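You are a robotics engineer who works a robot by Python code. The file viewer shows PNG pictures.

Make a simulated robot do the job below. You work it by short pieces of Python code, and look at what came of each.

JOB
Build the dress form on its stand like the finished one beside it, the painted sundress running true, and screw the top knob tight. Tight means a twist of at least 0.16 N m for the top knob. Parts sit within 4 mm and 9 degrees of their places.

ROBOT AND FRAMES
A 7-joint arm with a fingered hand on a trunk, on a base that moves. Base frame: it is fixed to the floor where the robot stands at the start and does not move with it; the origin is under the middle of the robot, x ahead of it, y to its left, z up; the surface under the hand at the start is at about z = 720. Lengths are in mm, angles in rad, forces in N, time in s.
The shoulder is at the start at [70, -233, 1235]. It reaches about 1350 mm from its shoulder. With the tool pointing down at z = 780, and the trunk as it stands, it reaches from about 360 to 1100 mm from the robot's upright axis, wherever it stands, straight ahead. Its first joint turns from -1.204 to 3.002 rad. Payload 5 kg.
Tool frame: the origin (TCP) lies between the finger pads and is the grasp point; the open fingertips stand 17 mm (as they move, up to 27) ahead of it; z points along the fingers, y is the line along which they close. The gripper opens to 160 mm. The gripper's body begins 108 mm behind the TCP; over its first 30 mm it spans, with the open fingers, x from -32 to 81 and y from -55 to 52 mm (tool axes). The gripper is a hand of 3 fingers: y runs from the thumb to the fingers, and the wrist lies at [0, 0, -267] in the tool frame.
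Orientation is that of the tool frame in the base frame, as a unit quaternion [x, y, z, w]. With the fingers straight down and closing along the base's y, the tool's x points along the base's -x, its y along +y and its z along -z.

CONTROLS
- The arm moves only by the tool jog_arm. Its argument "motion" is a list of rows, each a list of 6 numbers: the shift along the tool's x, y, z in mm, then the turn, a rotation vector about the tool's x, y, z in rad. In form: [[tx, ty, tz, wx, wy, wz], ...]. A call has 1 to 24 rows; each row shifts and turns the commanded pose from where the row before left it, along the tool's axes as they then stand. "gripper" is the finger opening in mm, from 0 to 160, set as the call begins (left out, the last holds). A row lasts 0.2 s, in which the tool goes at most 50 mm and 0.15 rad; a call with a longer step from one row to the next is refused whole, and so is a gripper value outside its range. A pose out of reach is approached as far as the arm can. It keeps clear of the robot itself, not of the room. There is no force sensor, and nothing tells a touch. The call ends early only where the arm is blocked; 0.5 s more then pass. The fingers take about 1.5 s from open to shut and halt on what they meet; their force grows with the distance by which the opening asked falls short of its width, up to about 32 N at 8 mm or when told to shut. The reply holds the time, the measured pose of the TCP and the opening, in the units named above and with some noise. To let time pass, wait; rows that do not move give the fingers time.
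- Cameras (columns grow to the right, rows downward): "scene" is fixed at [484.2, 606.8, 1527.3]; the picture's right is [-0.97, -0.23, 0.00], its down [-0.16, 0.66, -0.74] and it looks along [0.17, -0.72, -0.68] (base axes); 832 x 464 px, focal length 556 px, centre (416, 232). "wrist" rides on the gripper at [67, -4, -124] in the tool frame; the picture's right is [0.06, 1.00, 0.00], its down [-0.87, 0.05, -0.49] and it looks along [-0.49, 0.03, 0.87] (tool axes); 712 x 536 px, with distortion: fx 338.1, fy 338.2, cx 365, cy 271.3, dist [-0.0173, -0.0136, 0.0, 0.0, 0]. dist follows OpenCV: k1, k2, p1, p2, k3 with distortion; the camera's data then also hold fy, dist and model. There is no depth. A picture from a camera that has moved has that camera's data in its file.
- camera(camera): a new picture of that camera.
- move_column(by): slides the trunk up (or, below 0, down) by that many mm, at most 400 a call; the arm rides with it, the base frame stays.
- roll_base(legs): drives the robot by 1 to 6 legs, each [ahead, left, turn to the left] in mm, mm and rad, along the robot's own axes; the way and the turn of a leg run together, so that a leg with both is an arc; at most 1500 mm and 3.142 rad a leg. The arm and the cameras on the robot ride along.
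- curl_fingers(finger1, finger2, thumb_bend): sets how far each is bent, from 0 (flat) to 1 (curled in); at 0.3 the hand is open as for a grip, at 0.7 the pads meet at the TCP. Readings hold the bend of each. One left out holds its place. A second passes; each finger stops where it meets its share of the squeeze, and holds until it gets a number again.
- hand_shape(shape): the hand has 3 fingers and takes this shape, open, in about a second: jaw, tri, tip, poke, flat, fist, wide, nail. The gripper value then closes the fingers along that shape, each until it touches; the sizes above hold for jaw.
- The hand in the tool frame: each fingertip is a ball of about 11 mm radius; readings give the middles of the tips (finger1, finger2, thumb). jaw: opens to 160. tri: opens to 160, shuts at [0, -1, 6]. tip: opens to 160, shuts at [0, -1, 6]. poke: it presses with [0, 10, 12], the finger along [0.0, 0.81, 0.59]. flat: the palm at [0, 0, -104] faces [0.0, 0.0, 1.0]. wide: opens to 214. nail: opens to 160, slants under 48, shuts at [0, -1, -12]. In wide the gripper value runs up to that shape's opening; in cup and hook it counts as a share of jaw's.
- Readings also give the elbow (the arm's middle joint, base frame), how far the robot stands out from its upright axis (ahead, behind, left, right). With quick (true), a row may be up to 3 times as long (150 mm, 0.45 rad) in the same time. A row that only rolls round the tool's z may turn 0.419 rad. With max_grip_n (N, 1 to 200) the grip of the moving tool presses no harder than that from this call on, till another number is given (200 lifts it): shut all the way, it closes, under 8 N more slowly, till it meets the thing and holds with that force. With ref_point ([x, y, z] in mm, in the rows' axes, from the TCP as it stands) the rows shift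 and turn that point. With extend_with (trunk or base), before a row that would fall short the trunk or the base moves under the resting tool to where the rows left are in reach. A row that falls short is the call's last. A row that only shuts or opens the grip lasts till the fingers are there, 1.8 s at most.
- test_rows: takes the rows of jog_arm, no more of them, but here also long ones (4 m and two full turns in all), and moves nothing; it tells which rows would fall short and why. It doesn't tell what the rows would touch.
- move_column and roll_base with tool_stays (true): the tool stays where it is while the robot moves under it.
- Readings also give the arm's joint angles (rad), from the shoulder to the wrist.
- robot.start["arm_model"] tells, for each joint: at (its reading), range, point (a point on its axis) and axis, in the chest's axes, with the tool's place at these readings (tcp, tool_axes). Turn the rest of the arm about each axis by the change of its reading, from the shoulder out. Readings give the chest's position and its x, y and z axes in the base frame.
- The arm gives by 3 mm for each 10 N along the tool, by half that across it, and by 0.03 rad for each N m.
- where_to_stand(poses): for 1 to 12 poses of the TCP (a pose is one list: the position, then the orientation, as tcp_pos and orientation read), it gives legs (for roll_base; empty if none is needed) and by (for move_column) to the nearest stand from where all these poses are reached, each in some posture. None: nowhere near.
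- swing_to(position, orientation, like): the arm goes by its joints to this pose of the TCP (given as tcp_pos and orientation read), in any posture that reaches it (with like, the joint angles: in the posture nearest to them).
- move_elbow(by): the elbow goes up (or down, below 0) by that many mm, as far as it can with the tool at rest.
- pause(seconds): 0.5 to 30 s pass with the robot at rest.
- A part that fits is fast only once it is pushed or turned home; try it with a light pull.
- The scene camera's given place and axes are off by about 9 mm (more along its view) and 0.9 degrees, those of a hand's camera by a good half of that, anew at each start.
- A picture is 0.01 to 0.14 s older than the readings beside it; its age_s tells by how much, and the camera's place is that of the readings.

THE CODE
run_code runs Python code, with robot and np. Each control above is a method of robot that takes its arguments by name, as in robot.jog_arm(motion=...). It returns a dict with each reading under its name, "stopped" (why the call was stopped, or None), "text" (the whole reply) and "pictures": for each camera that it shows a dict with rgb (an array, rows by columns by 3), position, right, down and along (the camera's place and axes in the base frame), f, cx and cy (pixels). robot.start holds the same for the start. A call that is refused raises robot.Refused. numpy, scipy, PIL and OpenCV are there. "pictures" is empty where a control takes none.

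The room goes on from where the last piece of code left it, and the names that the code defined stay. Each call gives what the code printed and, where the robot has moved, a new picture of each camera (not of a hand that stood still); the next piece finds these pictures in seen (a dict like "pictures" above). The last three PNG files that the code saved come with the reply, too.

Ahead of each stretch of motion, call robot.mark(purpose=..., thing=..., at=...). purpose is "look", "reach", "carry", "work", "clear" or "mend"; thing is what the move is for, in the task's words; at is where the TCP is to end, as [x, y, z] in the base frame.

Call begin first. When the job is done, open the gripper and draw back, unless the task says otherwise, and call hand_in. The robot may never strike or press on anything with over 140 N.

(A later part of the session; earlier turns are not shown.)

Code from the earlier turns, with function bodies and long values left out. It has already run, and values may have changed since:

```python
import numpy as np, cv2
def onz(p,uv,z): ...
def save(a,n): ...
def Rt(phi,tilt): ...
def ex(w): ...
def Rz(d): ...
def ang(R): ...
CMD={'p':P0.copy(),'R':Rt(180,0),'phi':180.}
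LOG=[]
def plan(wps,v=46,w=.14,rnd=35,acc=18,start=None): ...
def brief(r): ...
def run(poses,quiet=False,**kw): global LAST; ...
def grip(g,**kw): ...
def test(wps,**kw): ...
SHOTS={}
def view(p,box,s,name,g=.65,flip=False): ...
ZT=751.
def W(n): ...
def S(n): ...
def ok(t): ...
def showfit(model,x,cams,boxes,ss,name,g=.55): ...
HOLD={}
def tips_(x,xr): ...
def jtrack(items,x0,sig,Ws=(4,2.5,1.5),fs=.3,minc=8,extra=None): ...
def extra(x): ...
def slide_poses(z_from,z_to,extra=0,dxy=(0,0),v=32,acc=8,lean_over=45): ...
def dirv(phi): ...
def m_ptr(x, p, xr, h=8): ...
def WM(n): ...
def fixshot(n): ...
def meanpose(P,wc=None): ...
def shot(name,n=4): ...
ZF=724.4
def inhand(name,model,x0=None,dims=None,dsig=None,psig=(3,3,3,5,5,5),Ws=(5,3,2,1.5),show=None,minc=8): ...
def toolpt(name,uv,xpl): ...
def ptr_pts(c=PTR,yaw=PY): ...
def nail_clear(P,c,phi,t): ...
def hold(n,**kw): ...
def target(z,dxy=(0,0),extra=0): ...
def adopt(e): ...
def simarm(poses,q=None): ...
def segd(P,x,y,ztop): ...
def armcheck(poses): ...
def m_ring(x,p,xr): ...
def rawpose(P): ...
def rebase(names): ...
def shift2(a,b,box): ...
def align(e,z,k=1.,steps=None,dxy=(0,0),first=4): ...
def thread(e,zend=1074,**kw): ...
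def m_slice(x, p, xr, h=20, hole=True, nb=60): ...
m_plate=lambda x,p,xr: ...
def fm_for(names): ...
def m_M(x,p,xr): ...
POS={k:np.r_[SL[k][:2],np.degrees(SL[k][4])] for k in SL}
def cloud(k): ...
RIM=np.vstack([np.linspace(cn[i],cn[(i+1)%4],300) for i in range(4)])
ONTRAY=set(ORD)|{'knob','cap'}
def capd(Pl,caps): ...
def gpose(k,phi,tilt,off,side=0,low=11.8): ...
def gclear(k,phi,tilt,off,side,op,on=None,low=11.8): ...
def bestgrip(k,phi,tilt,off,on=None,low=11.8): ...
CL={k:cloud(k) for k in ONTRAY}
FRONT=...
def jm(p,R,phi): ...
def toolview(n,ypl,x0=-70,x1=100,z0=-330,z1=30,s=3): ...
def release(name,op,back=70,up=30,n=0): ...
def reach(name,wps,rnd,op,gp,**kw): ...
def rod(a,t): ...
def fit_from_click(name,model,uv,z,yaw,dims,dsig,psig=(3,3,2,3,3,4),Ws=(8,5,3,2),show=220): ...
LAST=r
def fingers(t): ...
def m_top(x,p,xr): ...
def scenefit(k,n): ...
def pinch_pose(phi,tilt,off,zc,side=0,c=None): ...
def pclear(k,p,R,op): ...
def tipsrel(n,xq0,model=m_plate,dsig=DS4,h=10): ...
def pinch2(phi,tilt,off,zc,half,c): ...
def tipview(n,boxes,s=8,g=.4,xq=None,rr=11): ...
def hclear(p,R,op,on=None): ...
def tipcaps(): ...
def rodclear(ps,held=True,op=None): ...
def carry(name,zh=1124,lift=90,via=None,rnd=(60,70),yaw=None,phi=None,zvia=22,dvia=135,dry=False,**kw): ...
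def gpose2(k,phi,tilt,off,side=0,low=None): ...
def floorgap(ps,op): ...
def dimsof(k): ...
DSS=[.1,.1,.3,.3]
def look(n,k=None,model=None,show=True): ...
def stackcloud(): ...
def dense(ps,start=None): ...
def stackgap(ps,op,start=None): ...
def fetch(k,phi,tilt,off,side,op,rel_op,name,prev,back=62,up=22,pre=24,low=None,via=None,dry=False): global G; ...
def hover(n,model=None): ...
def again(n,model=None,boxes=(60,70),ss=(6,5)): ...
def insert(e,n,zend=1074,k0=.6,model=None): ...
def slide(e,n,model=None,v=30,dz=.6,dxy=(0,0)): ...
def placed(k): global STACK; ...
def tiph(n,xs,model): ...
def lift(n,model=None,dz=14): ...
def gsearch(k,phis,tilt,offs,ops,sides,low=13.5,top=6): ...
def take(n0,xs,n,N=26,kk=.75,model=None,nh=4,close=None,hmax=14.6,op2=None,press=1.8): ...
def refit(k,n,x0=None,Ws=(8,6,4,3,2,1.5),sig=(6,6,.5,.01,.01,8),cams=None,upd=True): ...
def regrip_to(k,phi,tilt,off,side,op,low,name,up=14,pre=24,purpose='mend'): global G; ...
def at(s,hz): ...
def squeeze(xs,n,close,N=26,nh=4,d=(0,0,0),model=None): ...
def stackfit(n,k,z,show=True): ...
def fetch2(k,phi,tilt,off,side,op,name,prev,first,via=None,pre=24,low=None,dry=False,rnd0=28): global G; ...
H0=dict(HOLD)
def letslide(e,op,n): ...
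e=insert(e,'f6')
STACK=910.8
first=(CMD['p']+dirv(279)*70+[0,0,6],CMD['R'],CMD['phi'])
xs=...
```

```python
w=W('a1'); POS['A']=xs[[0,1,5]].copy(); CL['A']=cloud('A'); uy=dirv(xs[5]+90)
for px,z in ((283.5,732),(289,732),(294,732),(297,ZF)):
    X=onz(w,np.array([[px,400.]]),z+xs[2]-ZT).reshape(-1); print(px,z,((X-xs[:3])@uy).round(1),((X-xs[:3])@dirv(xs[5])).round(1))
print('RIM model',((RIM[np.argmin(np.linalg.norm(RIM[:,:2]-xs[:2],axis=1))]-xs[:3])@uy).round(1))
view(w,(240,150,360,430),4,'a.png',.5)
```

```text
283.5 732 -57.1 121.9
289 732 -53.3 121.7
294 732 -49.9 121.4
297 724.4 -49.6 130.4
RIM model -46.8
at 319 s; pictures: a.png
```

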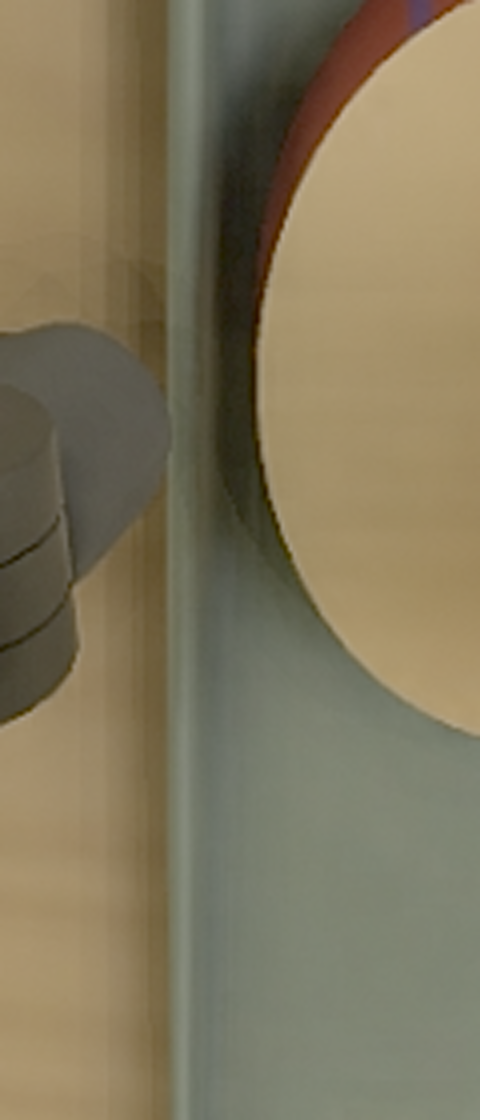

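```python
ep=meanpose(SHOTS['a1'][0])[0]-CMD['p']; ph=xs[5]+180; gR=Rt(ph,0)@ex([-np.radians(.6),0,0]); dz=xs[2]-ZT
def at(s,hz): return np.r_[xs[:2],ZF+dz+hz+5.6]+uy*s-ep*[.85,.85,.9]
ps=[(at(s_,hz),gR,ph) for s_,hz in ((0,34),(0,27),(2,22.5),(7,21.5),(13,21.5),(19,21.5),(24,21.5),(27,20.5),(26,16.5),(24.5,13.5),(24,11.8))]
run(ps); shot('a2',4); xs2=refit('A','a2',np.r_[xs[:2]+uy[:2]*20,xs[5]],cams=[W('a2')],sig=(6,6,2,.2,.2,6),Ws=(12,8,4,3,2,1.5)); _=tipsrel('a2',xs2,m_slice,DSS,20)
```

```text
t 321.7 tcp [ 670.5 -483.2  744.2] ang [191.48  -0.1    0.13] | err [-3.5 -2.1  4.7] [-0.49  0.01 -0.15] w 85.4 stop None
   tips [[14.9, 52.9, 5.9], [-14.7, 53.5, 6.7], [-0.8, -54.9, 4.6]] q [1.827, 1.23, -2.18, 1.644, -1.203, 0.054, 0.199] elbow [285.0, -583.4, 1263.5] out [733.0, 280.0, 280.0, 847.0]
A [ 672.05 -485.6   743.26    0.04   -0.05   11.82   50.82   36.9    57.04   40.49] moved [-4.6 19.4  0.2] 97 0.08
a2 [ 672.01 -485.62  743.34    0.08   -0.05   11.81] 97 0.08 tcp rel [ 0.85  3.64 18.75] ang [179.63  -0.23   0.27] tips [[-13.7, 56.7, 13.2], [15.9, 57.1, 12.2], [1.3, -51.2, 13.9]]
at 322 s; pictures: scene, wrist
```

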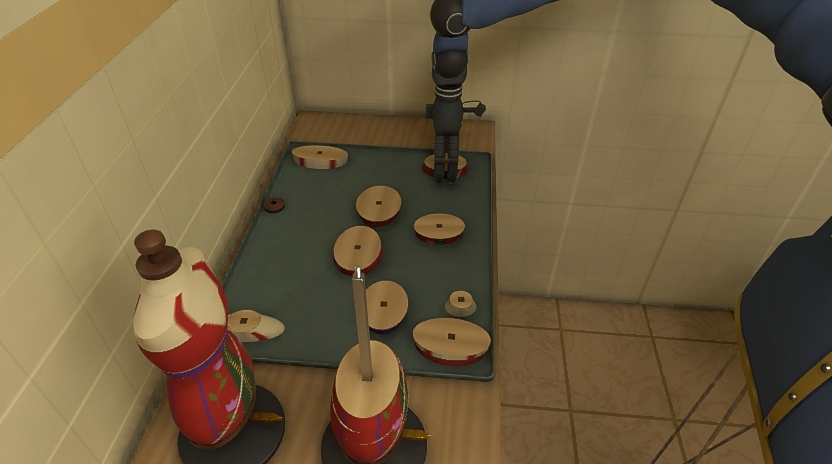

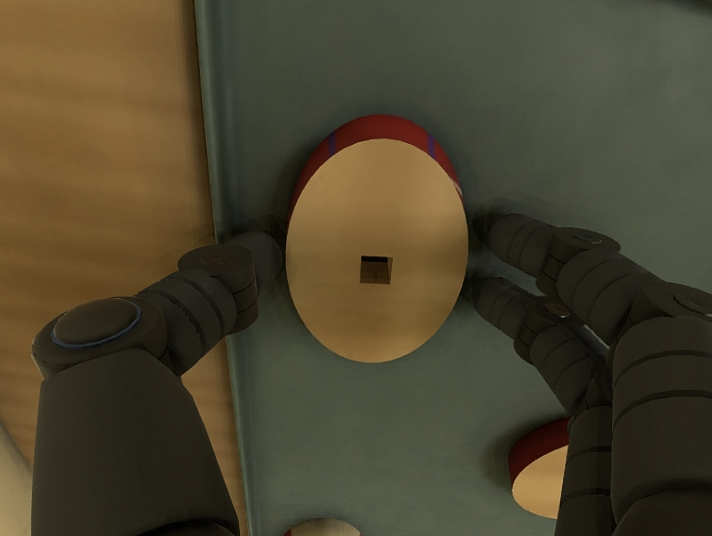

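```python
FRONT['A']=xs2[5]+90
xh=squeeze(xs2,'a3',54,N=24,nh=4)
if lift('a4',dz=12) and carry(G['name'],lift=58,zvia=18): e=hover('a5')
```

```text
t 324.0 tcp [ 670.5 -483.2  744.2] ang [191.48  -0.1    0.13] | err [-3.5 -2.1  4.7] [-0.49  0.01 -0.15] w 68.8 stop None
   tips [[15.0, 44.8, 6.3], [-14.4, 44.8, 5.1], [0.3, -46.5, 5.3]] q [1.827, 1.232, -2.18, 1.644, -1.203, 0.054, 0.199] elbow [282.8, -581.5, 1263.6] out [733.0, 280.0, 280.0, 847.0]
   in hand [ 0.77  0.42 18.71] world tilt/yaw [-0.1 -0.1 11.9]  n 96 med 0.09
a3 [ 671.14 -481.48  743.42   -0.14   -0.09   11.91] 96 0.09 tcp rel [ 0.86 -0.59 18.65] ang [179.53  -0.22   0.52] tips [[-13.8, 44.4, 12.8], [15.6, 44.1, 13.9], [0.2, -47.0, 12.9]]
   wanted yaw 99.2 99.2
   in hand [ 0.74  0.41 18.87] world tilt/yaw [-0.2 -0.  11.9] moved [-0.03 -0.01  0.16] [0.  0.1 0. ] n 97 med 0.08
   held: True w 68.8 top z 755.6
   wrist/forearm axis to rod [295. 378.] to finished form 305 joint margin 0.0 last q [ 2.18  0.27 -1.74  1.86 -1.4   0.57 -0.14]
22 every row is in reach
fingertips at the last pose, as now bent (base frame): [[596.0, 215.0, 1136.0], [592.0, 245.0, 1136.0], [684.0, 244.0, 1136.0]]
   gaps to rod (fingers, hand, part) [(37.9, 21.8), (61.2, 21.8), (10.0, 21.8)]
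t 329.7 tcp [ 638.2  237.2 1143.4] ang [278.6   -0.45   0.52] | err [-0.6  1.9  0.5] [-0.37 -0.09 -0.18] w 53.3 stop None
   tips [[15.2, 37.3, 5.1], [-15.0, 37.1, 7.0], [0.1, -38.9, 5.0]] q [2.316, 0.239, -1.927, 1.901, -1.183, 0.635, -0.072] elbow [483.8, -162.6, 1600.0] out [726.0, 280.0, 280.0, 415.0]
   in hand [-0.91 -0.32 19.36] world tilt/yaw [-3.9  1.3 98.3] moved [-1.64 -0.74  0.49] [-1.8  3.4  0.8] n 30 med 0.23
   seen: under-rod [-0.85  3.05] z 1123.8 tilt [-4.66  2.53] yaw 99.3 dims [50.83 37.   57.23 40.69] sd [0.25 0.39 0.4  0.38 0.5  0.57] [(30, 0.21), (17, 0.35), (0, 0)]
   true-cmd [-0.85  1.55  0.3 ] in hand moved [0.05 0.48 0.05] [-1.4  0.5 -1. ]
at 330 s; pictures: scene, wrist, a.png
```

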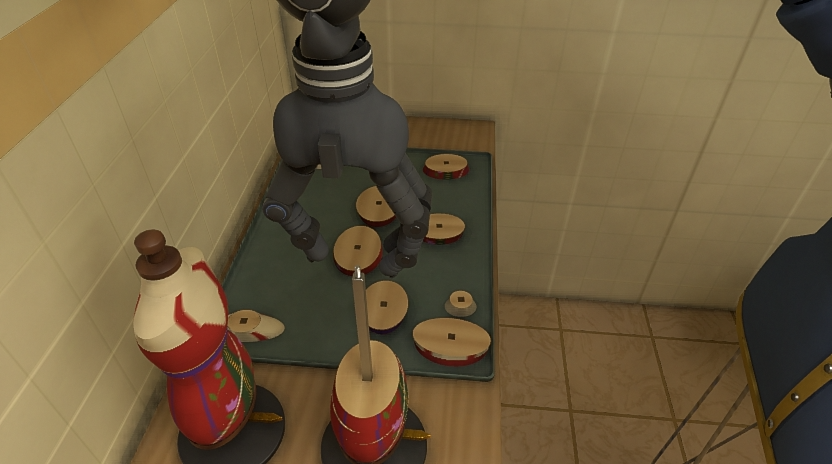

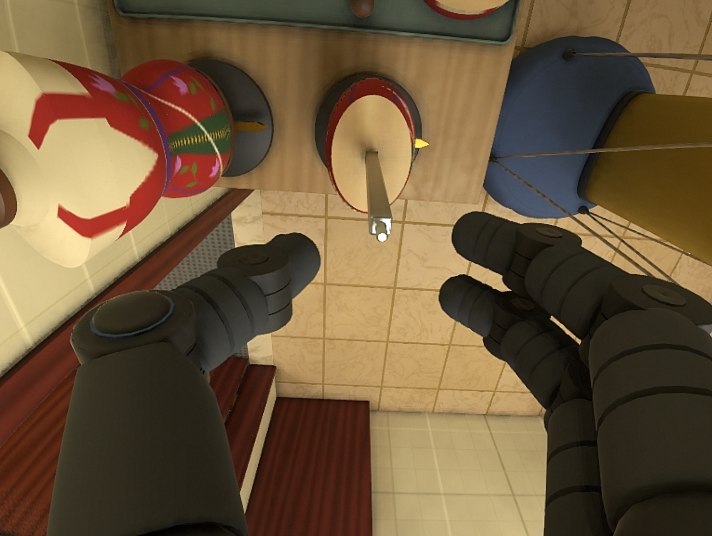

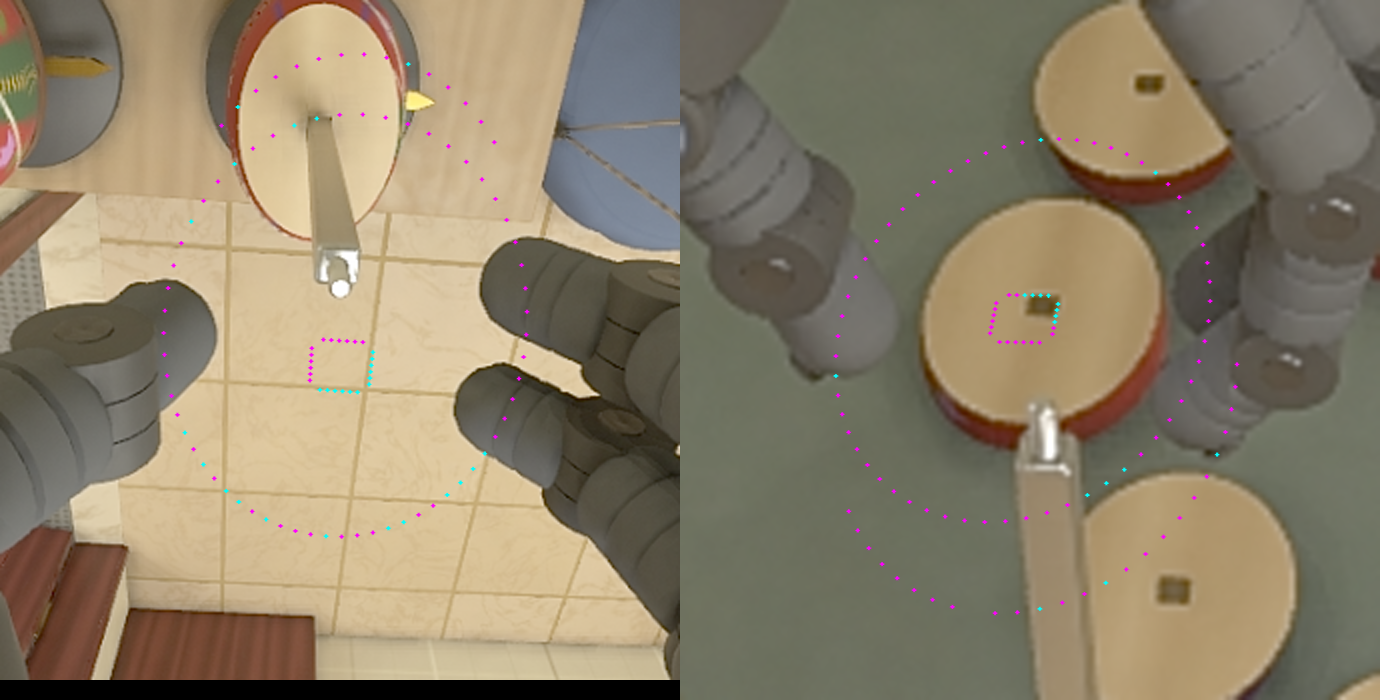

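```python
ONTRAY.add('A'); POS['A']=np.array([671.0,-481.5,11.9])
xs=refit('A','a5',cams=[S('a5')],sig=(8,8,.01,.01,.01,10),Ws=(5,4,3,2,1.5))
showfit(m_slice,xs,[S('a5')],[(400,135,495,200)],[10],'a.png')
for r,c in LOG[-7:]: print(r['time_s'],r['width'],r['bend'],r['fingertips'],r['tcp_pos'],r['joint angles'],r['stopped'])
for n in ('a3','a4','f2','f3','f5','d7','d8','d2','l2','l3','l4','b2','k4'): print(n,SHOTS[n][0]['r']['width'],SHOTS[n][0]['r']['bend'],SHOTS[n][0]['r']['fingertips'])
save(np.hstack([view(W(n),(20,120,712,460),1.1,None,.5) for n in ('a3','a4')]),'b.png')
```

```text
A [ 669.01 -484.37  744.46   -0.     -0.     17.72   50.85   37.73   56.95   40.61] moved [-2.  -2.9  5.8] 113 0.07
314.3 94.0 [0.46, 0.46, 0.47] [[15.1, 58.0, 5.6], [-14.9, 57.9, 6.2], [0.4, -60.1, 5.2]] [638.0, 234.4, 1016.6] [2.15, 0.232, -1.972, 1.962, -1.131, 0.435, -0.028] None
318.9 85.3 [0.49, 0.49, 0.49] [[14.9, 52.9, 5.9], [-14.7, 53.5, 6.7], [-0.8, -54.9, 4.6]] [670.6, -506.3, 770.0] [1.916, 1.239, -2.251, 1.628, -1.215, 0.077, 0.169] None
321.7 85.4 [0.49, 0.49, 0.49] [[14.9, 52.9, 5.9], [-14.7, 53.5, 6.7], [-0.8, -54.9, 4.6]] [670.5, -483.2, 744.2] [1.827, 1.23, -2.18, 1.644, -1.203, 0.054, 0.199] None
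323.7 68.8 [0.53, 0.53, 0.53] [[15.0, 44.8, 6.3], [-14.4, 44.8, 5.1], [0.3, -46.5, 5.3]] [670.5, -483.1, 744.2] [1.827, 1.232, -2.18, 1.644, -1.203, 0.054, 0.199] None
324.0 68.8 [0.53, 0.53, 0.53] [[15.0, 44.8, 6.3], [-14.4, 44.8, 5.1], [0.3, -46.5, 5.3]] [670.5, -483.2, 744.2] [1.827, 1.232, -2.18, 1.644, -1.203, 0.054, 0.199] None
324.9 68.8 [0.53, 0.53, 0.53] [[15.0, 44.8, 6.3], [-14.4, 44.8, 5.1], [0.3, -46.5, 5.3]] [670.5, -483.0, 756.8] [1.843, 1.237, -2.169, 1.651, -1.227, 0.056, 0.199] None
329.7 53.3 [0.57, 0.57, 0.57] [[15.2, 37.3, 5.1], [-15.0, 37.1, 7.0], [0.1, -38.9, 5.0]] [638.2, 237.2, 1143.4] [2.316, 0.239, -1.927, 1.901, -1.183, 0.635, -0.072] None
a3 68.8 [0.53, 0.53, 0.53] [[15.0, 44.8, 6.3], [-14.4, 44.8, 5.1], [0.3, -46.5, 5.3]]
a4 68.8 [0.53, 0.53, 0.53] [[15.0, 44.8, 6.3], [-14.4, 44.8, 5.1], [0.3, -46.5, 5.3]]
f2 77.7 [0.5, 0.5, 0.5] [[15.4, 49.4, 6.6], [-15.2, 50.0, 6.0], [-0.2, -50.6, 4.2]]
f3 77.7 [0.5, 0.5, 0.5] [[15.4, 49.4, 6.6], [-15.2, 50.0, 6.0], [-0.2, -50.6, 4.2]]
f5 77.4 [0.5, 0.5, 0.5] [[15.4, 49.4, 6.6], [-15.2, 50.0, 6.0], [0.7, -49.8, 3.5]]
d7 133.0 [0.38, 0.37, 0.37] [[14.8, 74.8, 6.8], [-15.3, 76.0, 8.0], [-0.4, -75.0, 6.2]]
d8 132.5 [0.38, 0.37, 0.37] [[15.1, 74.8, 6.8], [-15.3, 76.0, 8.0], [-0.4, -75.0, 6.2]]
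d2 82.5 [0.5, 0.49, 0.49] [[14.5, 50.9, 6.2], [-14.5, 53.4, 5.9], [-0.3, -53.2, 4.1]]
l2 89.7 [0.48, 0.46, 0.48] [[15.3, 54.0, 5.3], [-14.7, 58.5, 5.5], [0.7, -56.1, 4.8]]
l3 89.8 [0.48, 0.47, 0.48] [[15.3, 54.0, 5.3], [-14.7, 58.5, 5.5], [-0.1, -56.2, 4.7]]
l4 89.6 [0.49, 0.47, 0.48] [[14.7, 53.2, 6.1], [-14.7, 56.4, 6.2], [-0.1, -56.2, 4.7]]
b2 92.5 [0.48, 0.46, 0.47] [[14.6, 53.7, 6.3], [-14.9, 59.3, 5.9], [0.0, -59.0, 4.6]]
k4 88.7 [0.48, 0.45, 0.49] [[14.9, 54.3, 6.4], [-14.3, 59.4, 6.1], [0.0, -55.7, 5.1]]
at 330 s; pictures: a.png, b.png
```

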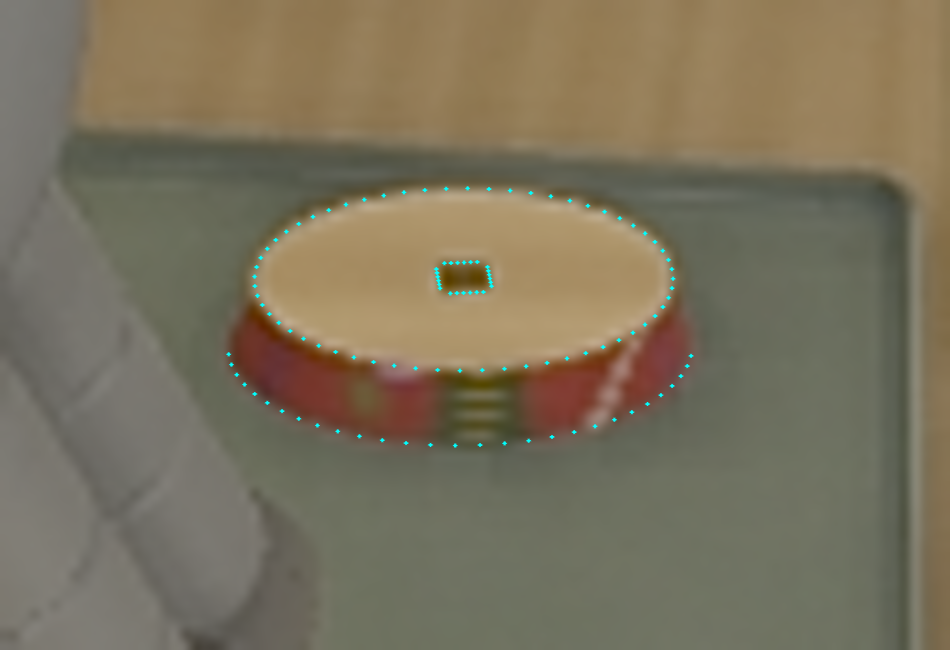

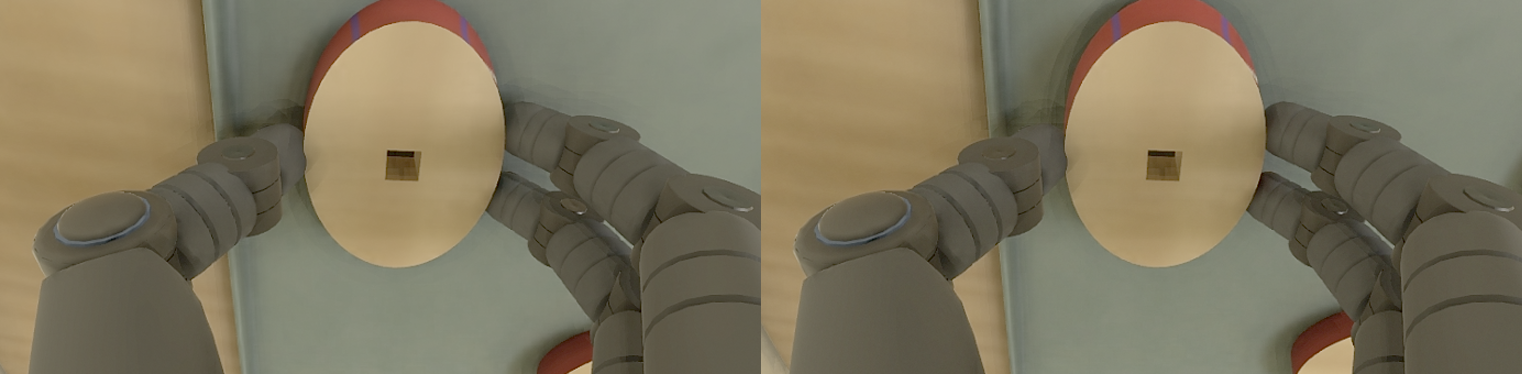

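```python
FRONT['A']=POS['A'][2]+90
gsearch('A',(197.7,),0,(0,),(84,86),(0,1,2,3),top=4)
gp,gR=gpose2('A',197.7,0,0,2,12.3); G=dict(k='A',phi=197.7,tilt=0,off=0,side=2,op=85,low=12.3,name='slice A (sixth)')
wps=[(CMD['p']+[0,-70,0],Rt(270,0),270),(gp+[0,40,64],Rt(202,0),202),(gp+[0,0,24],gR,197.7)]
ps=plan(wps,rnd=(50,35),acc=14); print(rodclear(ps,held=False,op=85),floorgap(ps,85)); t=test(wps,rnd=(50,35),acc=14)
if ok(t):
    robot.mark(purpose='mend',thing='slice A (sixth)',at=gp.tolist()); run(ps,gripper=85); xs=look('a6')
```

```text
(4.5, 197.7, 0, 86, 0, 4.6, {'rim': 4.9, 'G': 100.9})
(3.6, 197.7, 0, 84, 0, 3.6, {'rim': 5.8, 'G': 101.1})
(3.58, 197.7, 0, 86, 1, 3.6, {'rim': 5.8, 'G': 100.5})
(2.58, 197.7, 0, 84, 1, 2.6, {'rim': 6.7, 'G': 100.7})
[(44.0, 0.2), (59.5, 1.5), (999, 0)] (11.2, 'A', 20)
21 every row is in reach
fingertips at the last pose, as now bent (base frame): [[640.0, -453.0, 765.0], [669.0, -444.0, 764.0], [677.0, -521.0, 767.0]]
t 334.4 tcp [ 665.9 -483.6  771.2] ang [197.83  -0.05  -0.34] | err [-2.5 -1.1  4.3] [-0.34 -0.05  0.13] w 84.8 stop None
   tips [[15.2, 52.6, 5.6], [-15.1, 53.1, 7.3], [0.4, -53.8, 5.8]] q [1.911, 1.237, -2.246, 1.674, -1.211, 0.061, 0.101] elbow [278.8, -584.9, 1285.3] out [726.0, 280.0, 280.0, 850.0]
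   seen [ 669.59 -483.1   742.46   -0.03   -0.08   17.55   50.84   36.93   57.09   40.49] shift [ 0.58  1.27 -2.  ] 98 0.08 pose-cmd [-1.4  -0.6   2.46]
at 334 s; pictures: scene, wrist, a.png
```

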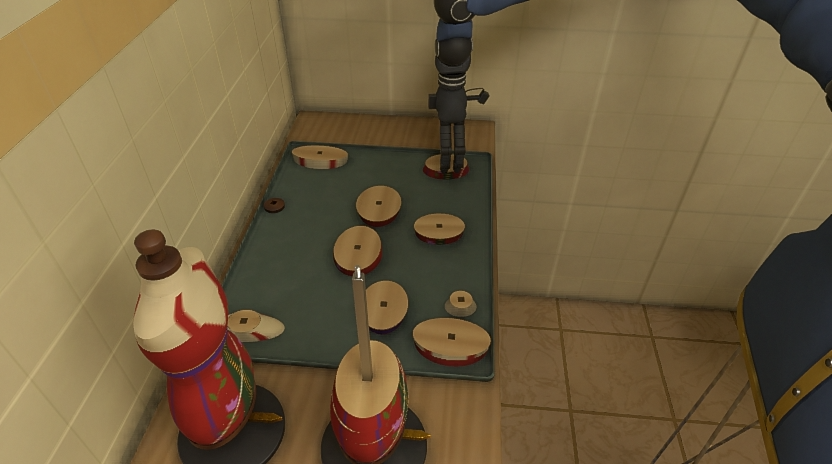

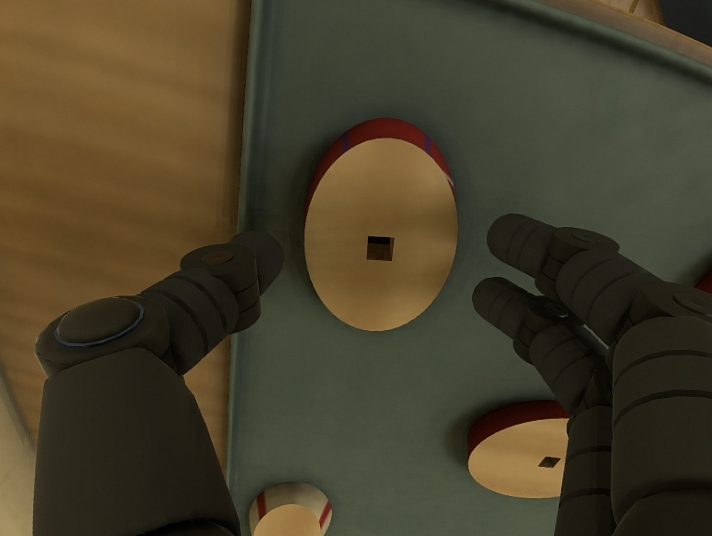

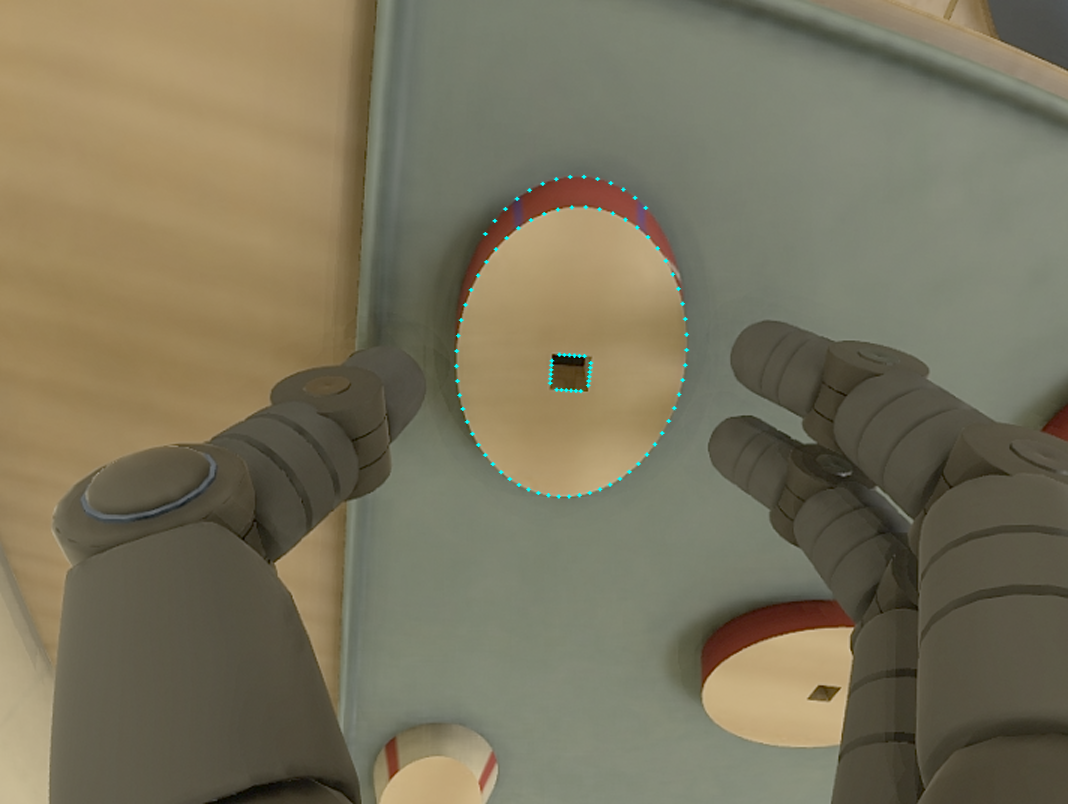

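```python
G['side']=1
xh=take('a6',xs,'a7',N=30,nh=6,press=1.0,kk=.85)
if xh is not None and lift('a8',dz=10):
    H0=dict(HOLD); run([(CMD['p']+[0,0,z],CMD['R'],CMD['phi']) for z in (3,10,19,26,28)],quiet=True); shot('a9',2); inhand('a9',m_slice,None,dimsof('A'),DSS); brief(LAST)
```

```text
tips before closing [[-15.7, 53.4, 12.9], [14.3, 53.8, 12.8], [-1.1, -53.0, 13.9]] 98 0.08
t 337.6 tcp [ 667.5 -484.2  742.5] ang [197.25  -0.26  -0.19] | err [-3.  -2.6  4.8] [-0.26  0.19 -0.45] w 68.4 stop None
   tips [[14.9, 44.7, 5.7], [-15.1, 45.4, 5.5], [0.5, -45.8, 3.6]] q [1.854, 1.236, -2.21, 1.658, -1.196, 0.051, 0.103] elbow [281.2, -582.6, 1263.5] out [728.0, 280.0, 280.0, 848.0]
   in hand [-1.27  0.07 17.81] world tilt/yaw [-0.4 -0.1 17.7]  n 97 med 0.08
a7 [ 669.76 -482.2   742.99   -0.45   -0.1    17.67] 97 0.08 tcp rel [-1.2  -0.18 17.75] ang [179.7   -0.09   0.38] tips [[-15.9, 44.6, 12.4], [14.1, 45.2, 12.5], [-1.9, -45.9, 13.8]]
   wanted yaw 99.2 99.2
   in hand [-1.34  0.07 17.95] world tilt/yaw [-0.5 -0.3 17.6] moved [-0.07 -0.01  0.14] [ 0.1 -0.1  0. ] n 97 med 0.09
   held: True w 68.4 top z 752.7
   in hand [-1.36  0.07 17.99] world tilt/yaw [-0.4 -0.3 17.6] moved [-0.02  0.    0.04] [ 0. -0. -0.] n 97 med 0.09
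t 339.9 tcp [ 668.2 -482.3  779.6] ang [197.25  -0.15  -0.21] | err [-2.3 -0.7  3.9] [-0.24  0.08 -0.45] w 68.4 stop None
   tips [[14.9, 44.7, 5.7], [-15.1, 45.4, 5.5], [0.5, -45.8, 3.6]] q [1.897, 1.253, -2.176, 1.679, -1.269, 0.058, 0.103] elbow [270.8, -584.7, 1272.8] out [727.0, 280.0, 280.0, 852.0]
at 340 s; pictures: scene, wrist, a.png
```

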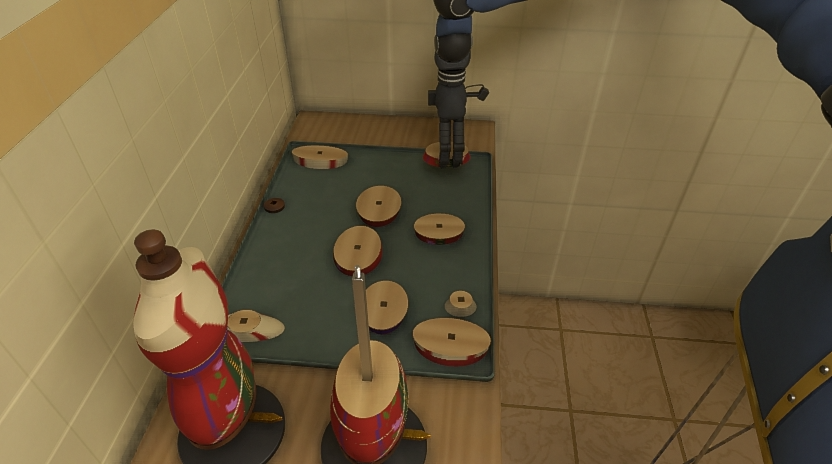

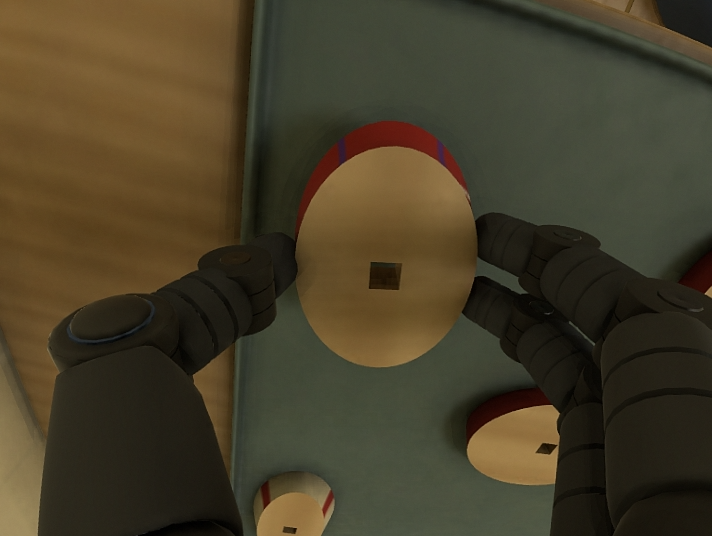

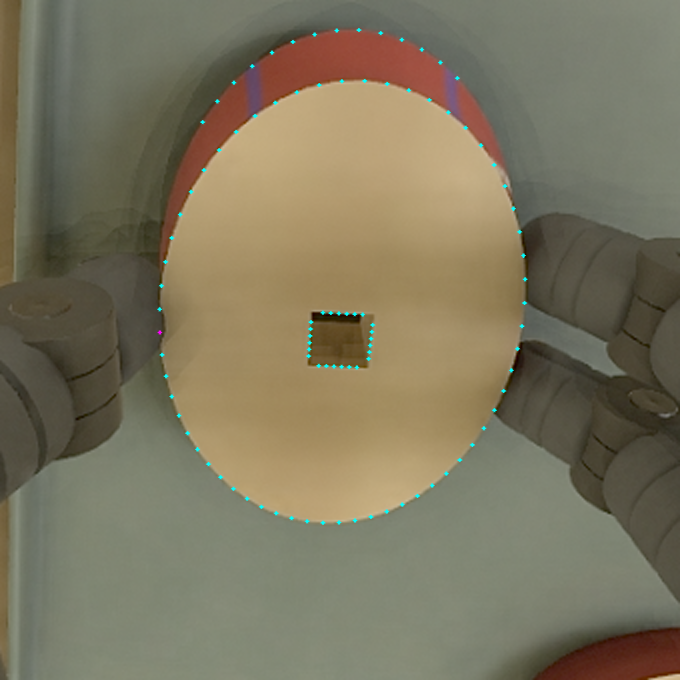

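```python
def carry(name,zh=1124,lift=90,via=None,rnd=(60,70),yaw=None,phi=None,zvia=22,dvia=135,dry=False,acc=12,**kw):
    if yaw is not None: HOLD['yaw']=yaw
    hv,Rh=target(zh); ph=CMD['phi']+((ang(Rh)[0]-CMD['phi']+180)%360-180) if phi is None else phi+((ang(Rh)[0]-phi+180)%360-180)
    d=CMD['p'][:2]-hv[:2]; d/=np.linalg.norm(d); f=.82
    ph2=CMD['phi']+(ph-CMD['phi'])*f; R2=Rz(ph2-ph)@Rh
    first=[(CMD['p']+[0,0,lift],CMD['R'],CMD['phi'])] if lift else []
    wps=first+(via or [])+[(hv+np.r_[d*dvia,zvia],R2,ph2),(hv+np.r_[d*22,zvia*.62],Rh,ph),(hv,Rh,ph)]
    rn=list(rnd[:1] if lift else [])+[80]*len(via or [])+list(rnd[1:])+[14]
    ps=plan(wps,rnd=rn,acc=acc,**kw); armcheck(ps); t=test(wps,rnd=rn,acc=acc,**kw); rc=rodclear(ps); print('   gaps to rod (fingers, hand, part)',rc)
    if dry or not ok(t) or min(r[0] for r in rc)<7: print('NOT RUN'); return None
    robot.mark(purpose='carry',thing=name,at=target(STACK)[0].tolist())
    if len(ps)<=24: return run(ps)
    return run(ps)
if carry(G['name'],lift=0,zvia=18,v=40,acc=6,dry=False): e=hover('a10')
```

```text
wrist/forearm axis to rod [294. 376.] to finished form 305 joint margin 0.01 last q [ 2.19  0.27 -1.75  1.87 -1.39  0.57 -0.14]
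24 every row is in reach
fingertips at the last pose, as now bent (base frame): [[597.0, 213.0, 1136.0], [592.0, 243.0, 1136.0], [685.0, 242.0, 1137.0]]
   gaps to rod (fingers, hand, part) [(36.6, 26.8), (60.8, 26.8), (10.0, 26.8)]
t 346.3 tcp [ 638.8  235.9 1141.8] ang [278.76  -0.37   0.43] | err [ 0.1  2.6 -0.2] [-0.16 -0.04 -0.15] w 68.6 stop None
   tips [[15.6, 43.6, 6.4], [-15.1, 45.4, 5.5], [0.5, -45.8, 3.6]] q [2.323, 0.239, -1.941, 1.902, -1.173, 0.637, -0.072] elbow [484.9, -161.5, 1602.2] out [731.0, 280.0, 280.0, 416.0]
   in hand [-1.65  0.01 18.07] world tilt/yaw [-0.3  0.  99. ] moved [-0.29 -0.06  0.08] [ 0.   0.2 -0. ] n 94 med 0.11
   seen: under-rod [0.13 2.45] z 1123.8 tilt [-0.38 -0.01] yaw 99.0 dims [50.89 36.98 57.11 40.48] sd [0.14 0.32 0.35 0.13 0.18 0.15] [(94, 0.11), (105, 0.07), (0, 0)]
   true-cmd [0.15 2.15 0.03] in hand moved [-0.05 -0.    0.1 ] [0.  0.1 0. ]
at 346 s; pictures: scene, wrist, a.png
```

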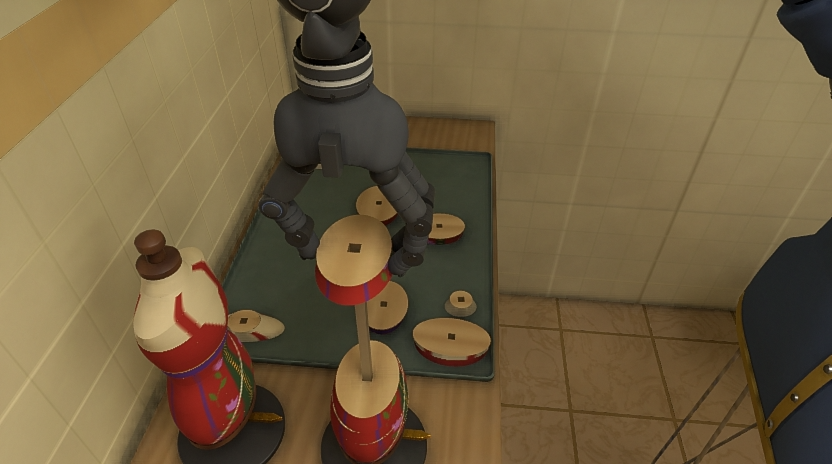

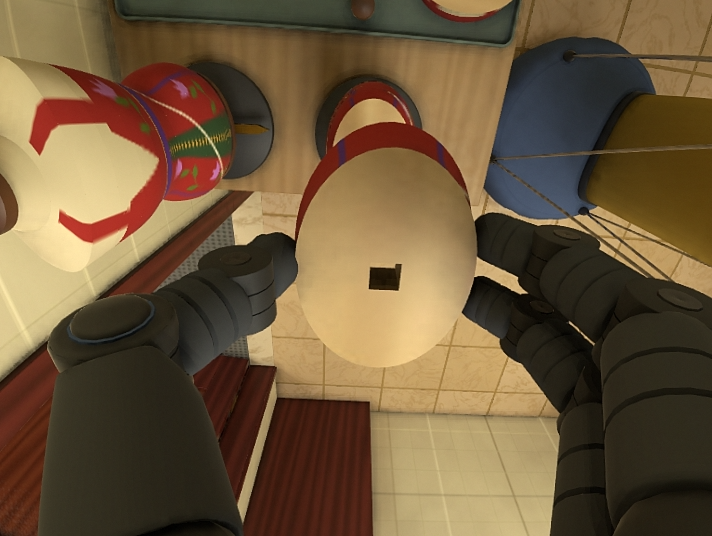

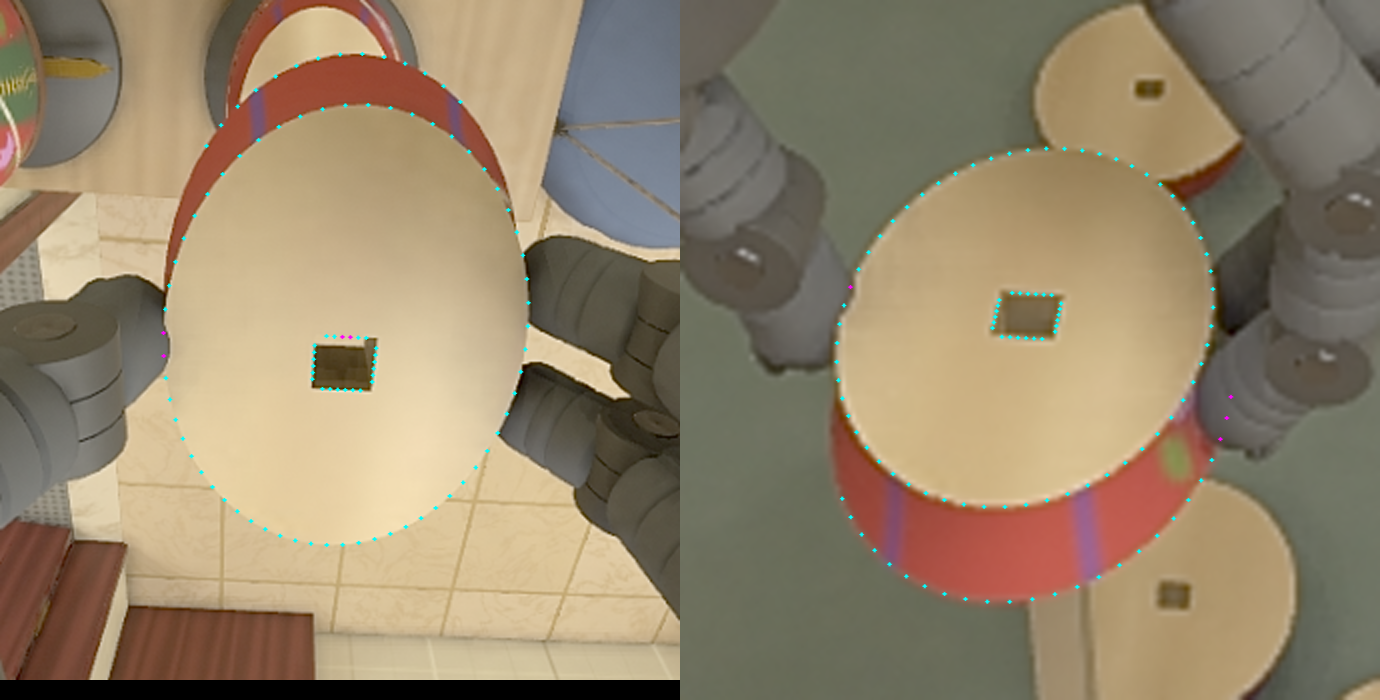

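```python
e=insert(e,'a11')
if e.get('on'):
    xt=letslide(e,90,'a12')
    if abs(xt[2]-STACK-20)<2.5:
        placed('A'); first=(CMD['p']+dirv(279)*70+[0,0,6],CMD['R'],CMD['phi'])
        if fetch2('C',195.1,0,0,0,90,'slice C (seventh)','slice A',first,None,low=13.0): xs=look('c1_',show=False)
```

```text
seen: under-rod [0.06 0.95] z 1104.6 tilt [-0.46 -0.05] yaw 99.0 dims [50.94 36.97 57.1  40.46] sd [0.14 0.32 0.36 0.14 0.18 0.15] [(96, 0.12), (104, 0.1), (0, 0)]
   true-cmd [0.14 2.35 0.59] in hand moved [ 0.01 -0.   -0.03] [ 0.   0.1 -0. ]
t 349.5 tcp [ 640.1  232.7 1092.7] ang [278.6    0.2    0.47] | err [1.5 1.8 1. ] [-0.31 -0.03 -0.51] w 68.5 stop None
   tips [[15.6, 43.6, 6.4], [-15.1, 45.4, 5.5], [-0.2, -46.1, 5.5]] q [2.264, 0.246, -1.962, 1.939, -1.131, 0.559, -0.038] elbow [504.2, -165.6, 1576.8] out [731.0, 280.0, 280.0, 422.0]
   seen: under-rod [ 0.21 -0.09] z 1073.7 tilt [0.   0.46] yaw 99.0 dims [50.9  37.   57.13 40.5 ] sd [0.14 0.31 0.38 0.14 0.2  0.16] [(91, 0.1), (102, 0.1), (0, 0)]
   true-cmd [0.61 1.79 0.52] in hand moved [-0.05  0.26  0.35] [-0.4 -0.1  0.1]
   on the rod: True
t 352.1 tcp [ 638.6  231.9 1016.1] ang [278.67   0.21   0.63] | err [-0.   1.  -0.4] [-0.32  0.13 -0.44] w 89.2 stop None
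   tips [[15.0, 55.2, 6.1], [-15.2, 55.1, 5.6], [0.8, -57.1, 4.9]] q [2.173, 0.234, -2.004, 1.97, -1.086, 0.44, -0.007] elbow [535.3, -160.1, 1534.5] out [735.0, 280.0, 280.0, 418.0]
   top of A [637.92 233.89 929.77  -0.45   0.66  96.38] 170 0.27
   grip gaps {'C': 6.6, 'G': 66.8, 'rim': 76.7}
   wrist/forearm axis to rod [171. 259.] to finished form 236 joint margin 0.18 last q [ 1.98  1.   -2.39  2.01 -1.06  0.01  0.65]
   rows 15 gaps to rod [[(36.9, 0.0), (4.6, 0.0)], [(36.6, 0.0), (4.6, 0.0)]] to tray things (12.8, 'C', 14) to stack 70
   every row is in reach
t 355.6 tcp [ 636.5 -257.   770. ] ang [194.59  -0.19  -0.55] | err [-2.4 -1.6  2.4] [-0.58  0.04 -0.51] w 89.5 stop None
   tips [[15.0, 55.2, 6.1], [-15.2, 55.1, 5.6], [0.8, -57.1, 4.9]] q [1.868, 1.058, -2.194, 2.012, -1.192, -0.033, 0.653] elbow [367.0, -537.2, 1300.8] out [708.0, 280.0, 280.0, 811.0]
   seen [ 639.95 -255.05  743.45   -0.09   -0.05   15.13   53.73   39.74   50.81   36.97] shift [ 1.07  0.31 -1.01] 84 0.08 pose-cmd [-0.91 -0.38  1.48]
at 356 s; pictures: scene, wrist, a.png
```

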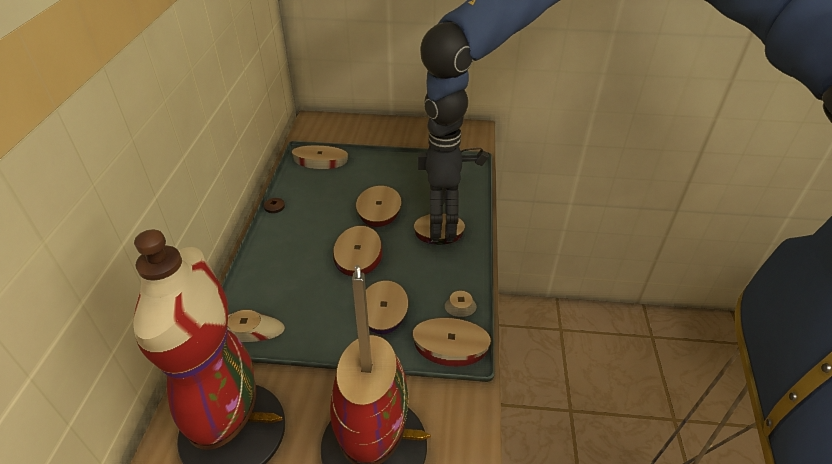

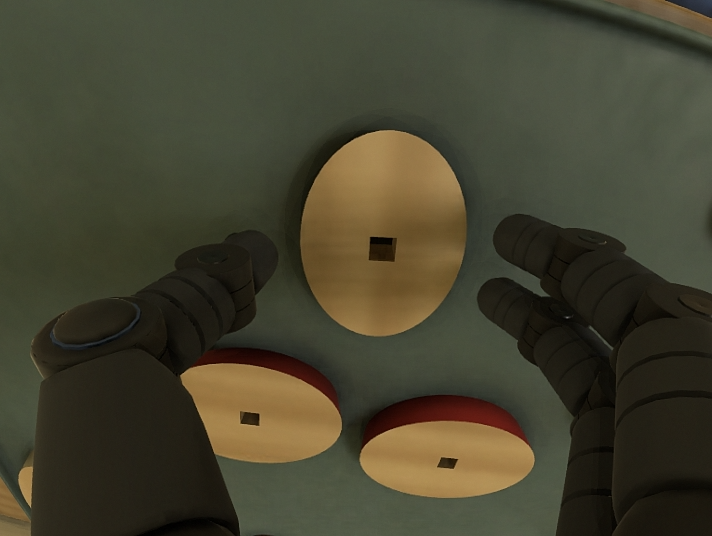

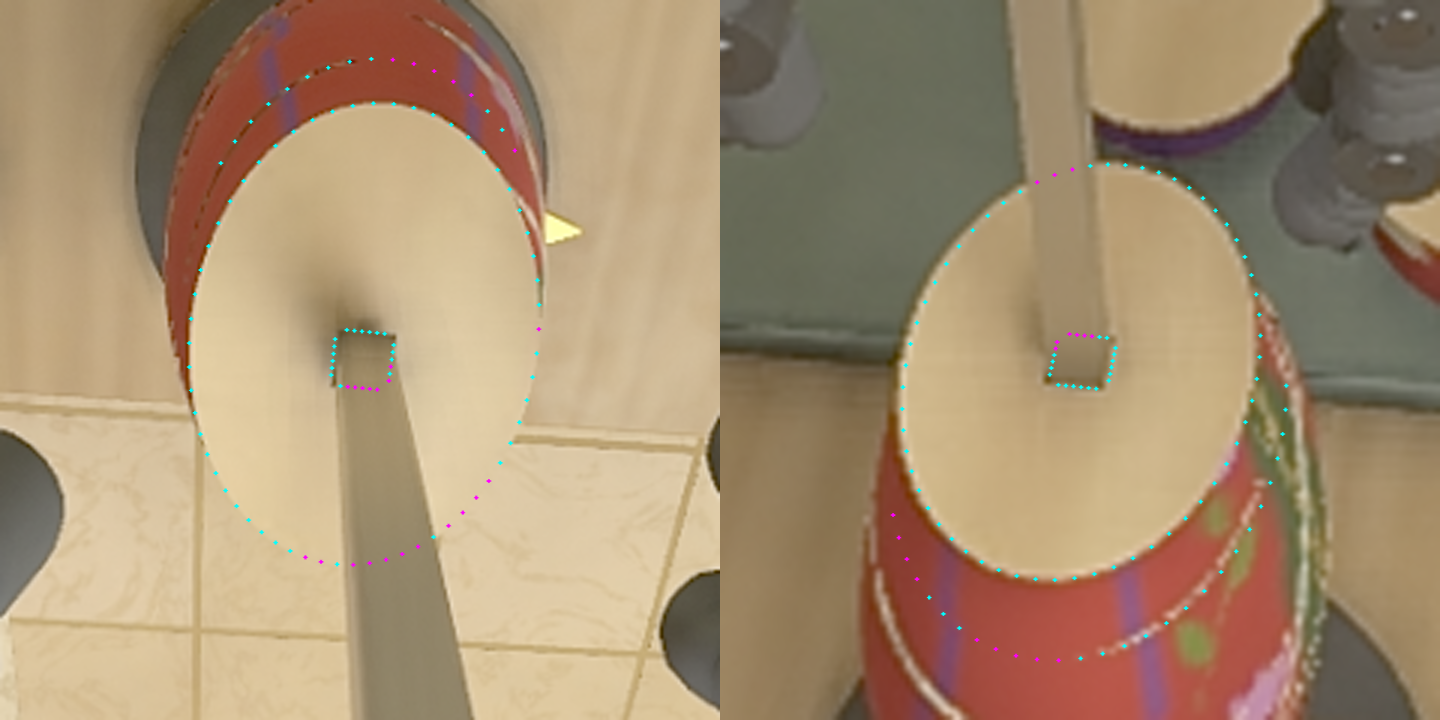

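```python
STACK=930.4
xh=take('c1_',xs,'c2_',N=26,nh=5,press=0,kk=.85,hmax=16)
if xh is not None and lift('c3_',dz=12) and carry(G['name'],lift=40,zvia=18,acc=9): e=hover('c4_')
```

```text
tips before closing [[-15.2, 54.8, 13.1], [14.8, 54.6, 13.0], [-0.8, -57.6, 14.6]] 84 0.08
t 359.4 tcp [ 637.8 -257.4  743.7] ang [194.71  -0.16  -0.33] | err [-2.9 -2.7  2.4] [-0.36  0.07 -0.4 ] w 70.2 stop None
   tips [[14.9, 46.0, 6.3], [-14.8, 46.0, 7.0], [0.4, -47.2, 4.1]] q [1.822, 1.049, -2.196, 1.99, -1.157, -0.058, 0.637] elbow [372.8, -533.8, 1285.4] out [712.0, 280.0, 280.0, 809.0]
   in hand [-0.67  0.57 18.6 ] world tilt/yaw [-0.6 -0.4 15.1]  n 78 med 0.07
c2_ [ 639.78 -254.68  744.37   -0.57   -0.35   15.06] 78 0.07 tcp rel [-0.54 -0.7  18.53] ang [179.74  -0.31   0.43] tips [[-15.3, 45.4, 12.7], [14.4, 45.3, 11.8], [-1.2, -47.9, 14.1]]
   wanted yaw 99.2 99.1
   in hand [-0.78  0.58 18.78] world tilt/yaw [-0.6 -0.4 15. ] moved [-0.11  0.02  0.19] [ 0. -0.  0.] n 78 med 0.07
   held: True w 70.2 top z 756.6
   wrist/forearm axis to rod [295. 372.] to finished form 305 joint margin 0.08 last q [ 2.22  0.27 -1.8   1.88 -1.34  0.59 -0.12]
19 every row is in reach
fingertips at the last pose, as now bent (base frame): [[597.0, 214.0, 1137.0], [592.0, 244.0, 1136.0], [686.0, 243.0, 1138.0]]
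   gaps to rod (fingers, hand, part) [(38.7, 18.8), (61.0, 18.8), (10.0, 18.8)]
t 365.3 tcp [ 640.4  235.3 1142. ] ang [278.6   -0.78   0.38] | err [ 1.3  1.3 -0.8] [-0.41 -0.12 -0.35] w 69.9 stop None
   tips [[14.9, 46.0, 6.3], [-14.8, 46.0, 7.0], [0.4, -47.2, 4.1]] q [2.334, 0.23, -1.951, 1.899, -1.164, 0.641, -0.07] elbow [479.5, -157.4, 1607.5] out [733.0, 280.0, 280.0, 412.0]
   in hand [-1.1   0.43 18.66] world tilt/yaw [-0.3 -0.2 99. ] moved [-0.32 -0.15 -0.12] [ 0.2 -0.  -0.1] n 72 med 0.12
   seen: under-rod [1.61 2.13] z 1123.5 tilt [-0.5  -0.33] yaw 99.0 dims [53.83 39.87 50.78 36.82] sd [0.15 0.33 0.35 0.13 0.19 0.18] [(74, 0.14), (96, 0.08), (0, 0)]
   true-cmd [ 1.47  1.86 -0.49] in hand moved [-0.05 -0.01  0.1 ] [ 0.   0.2 -0. ]
at 365 s; pictures: scene, wrist, a.png
```

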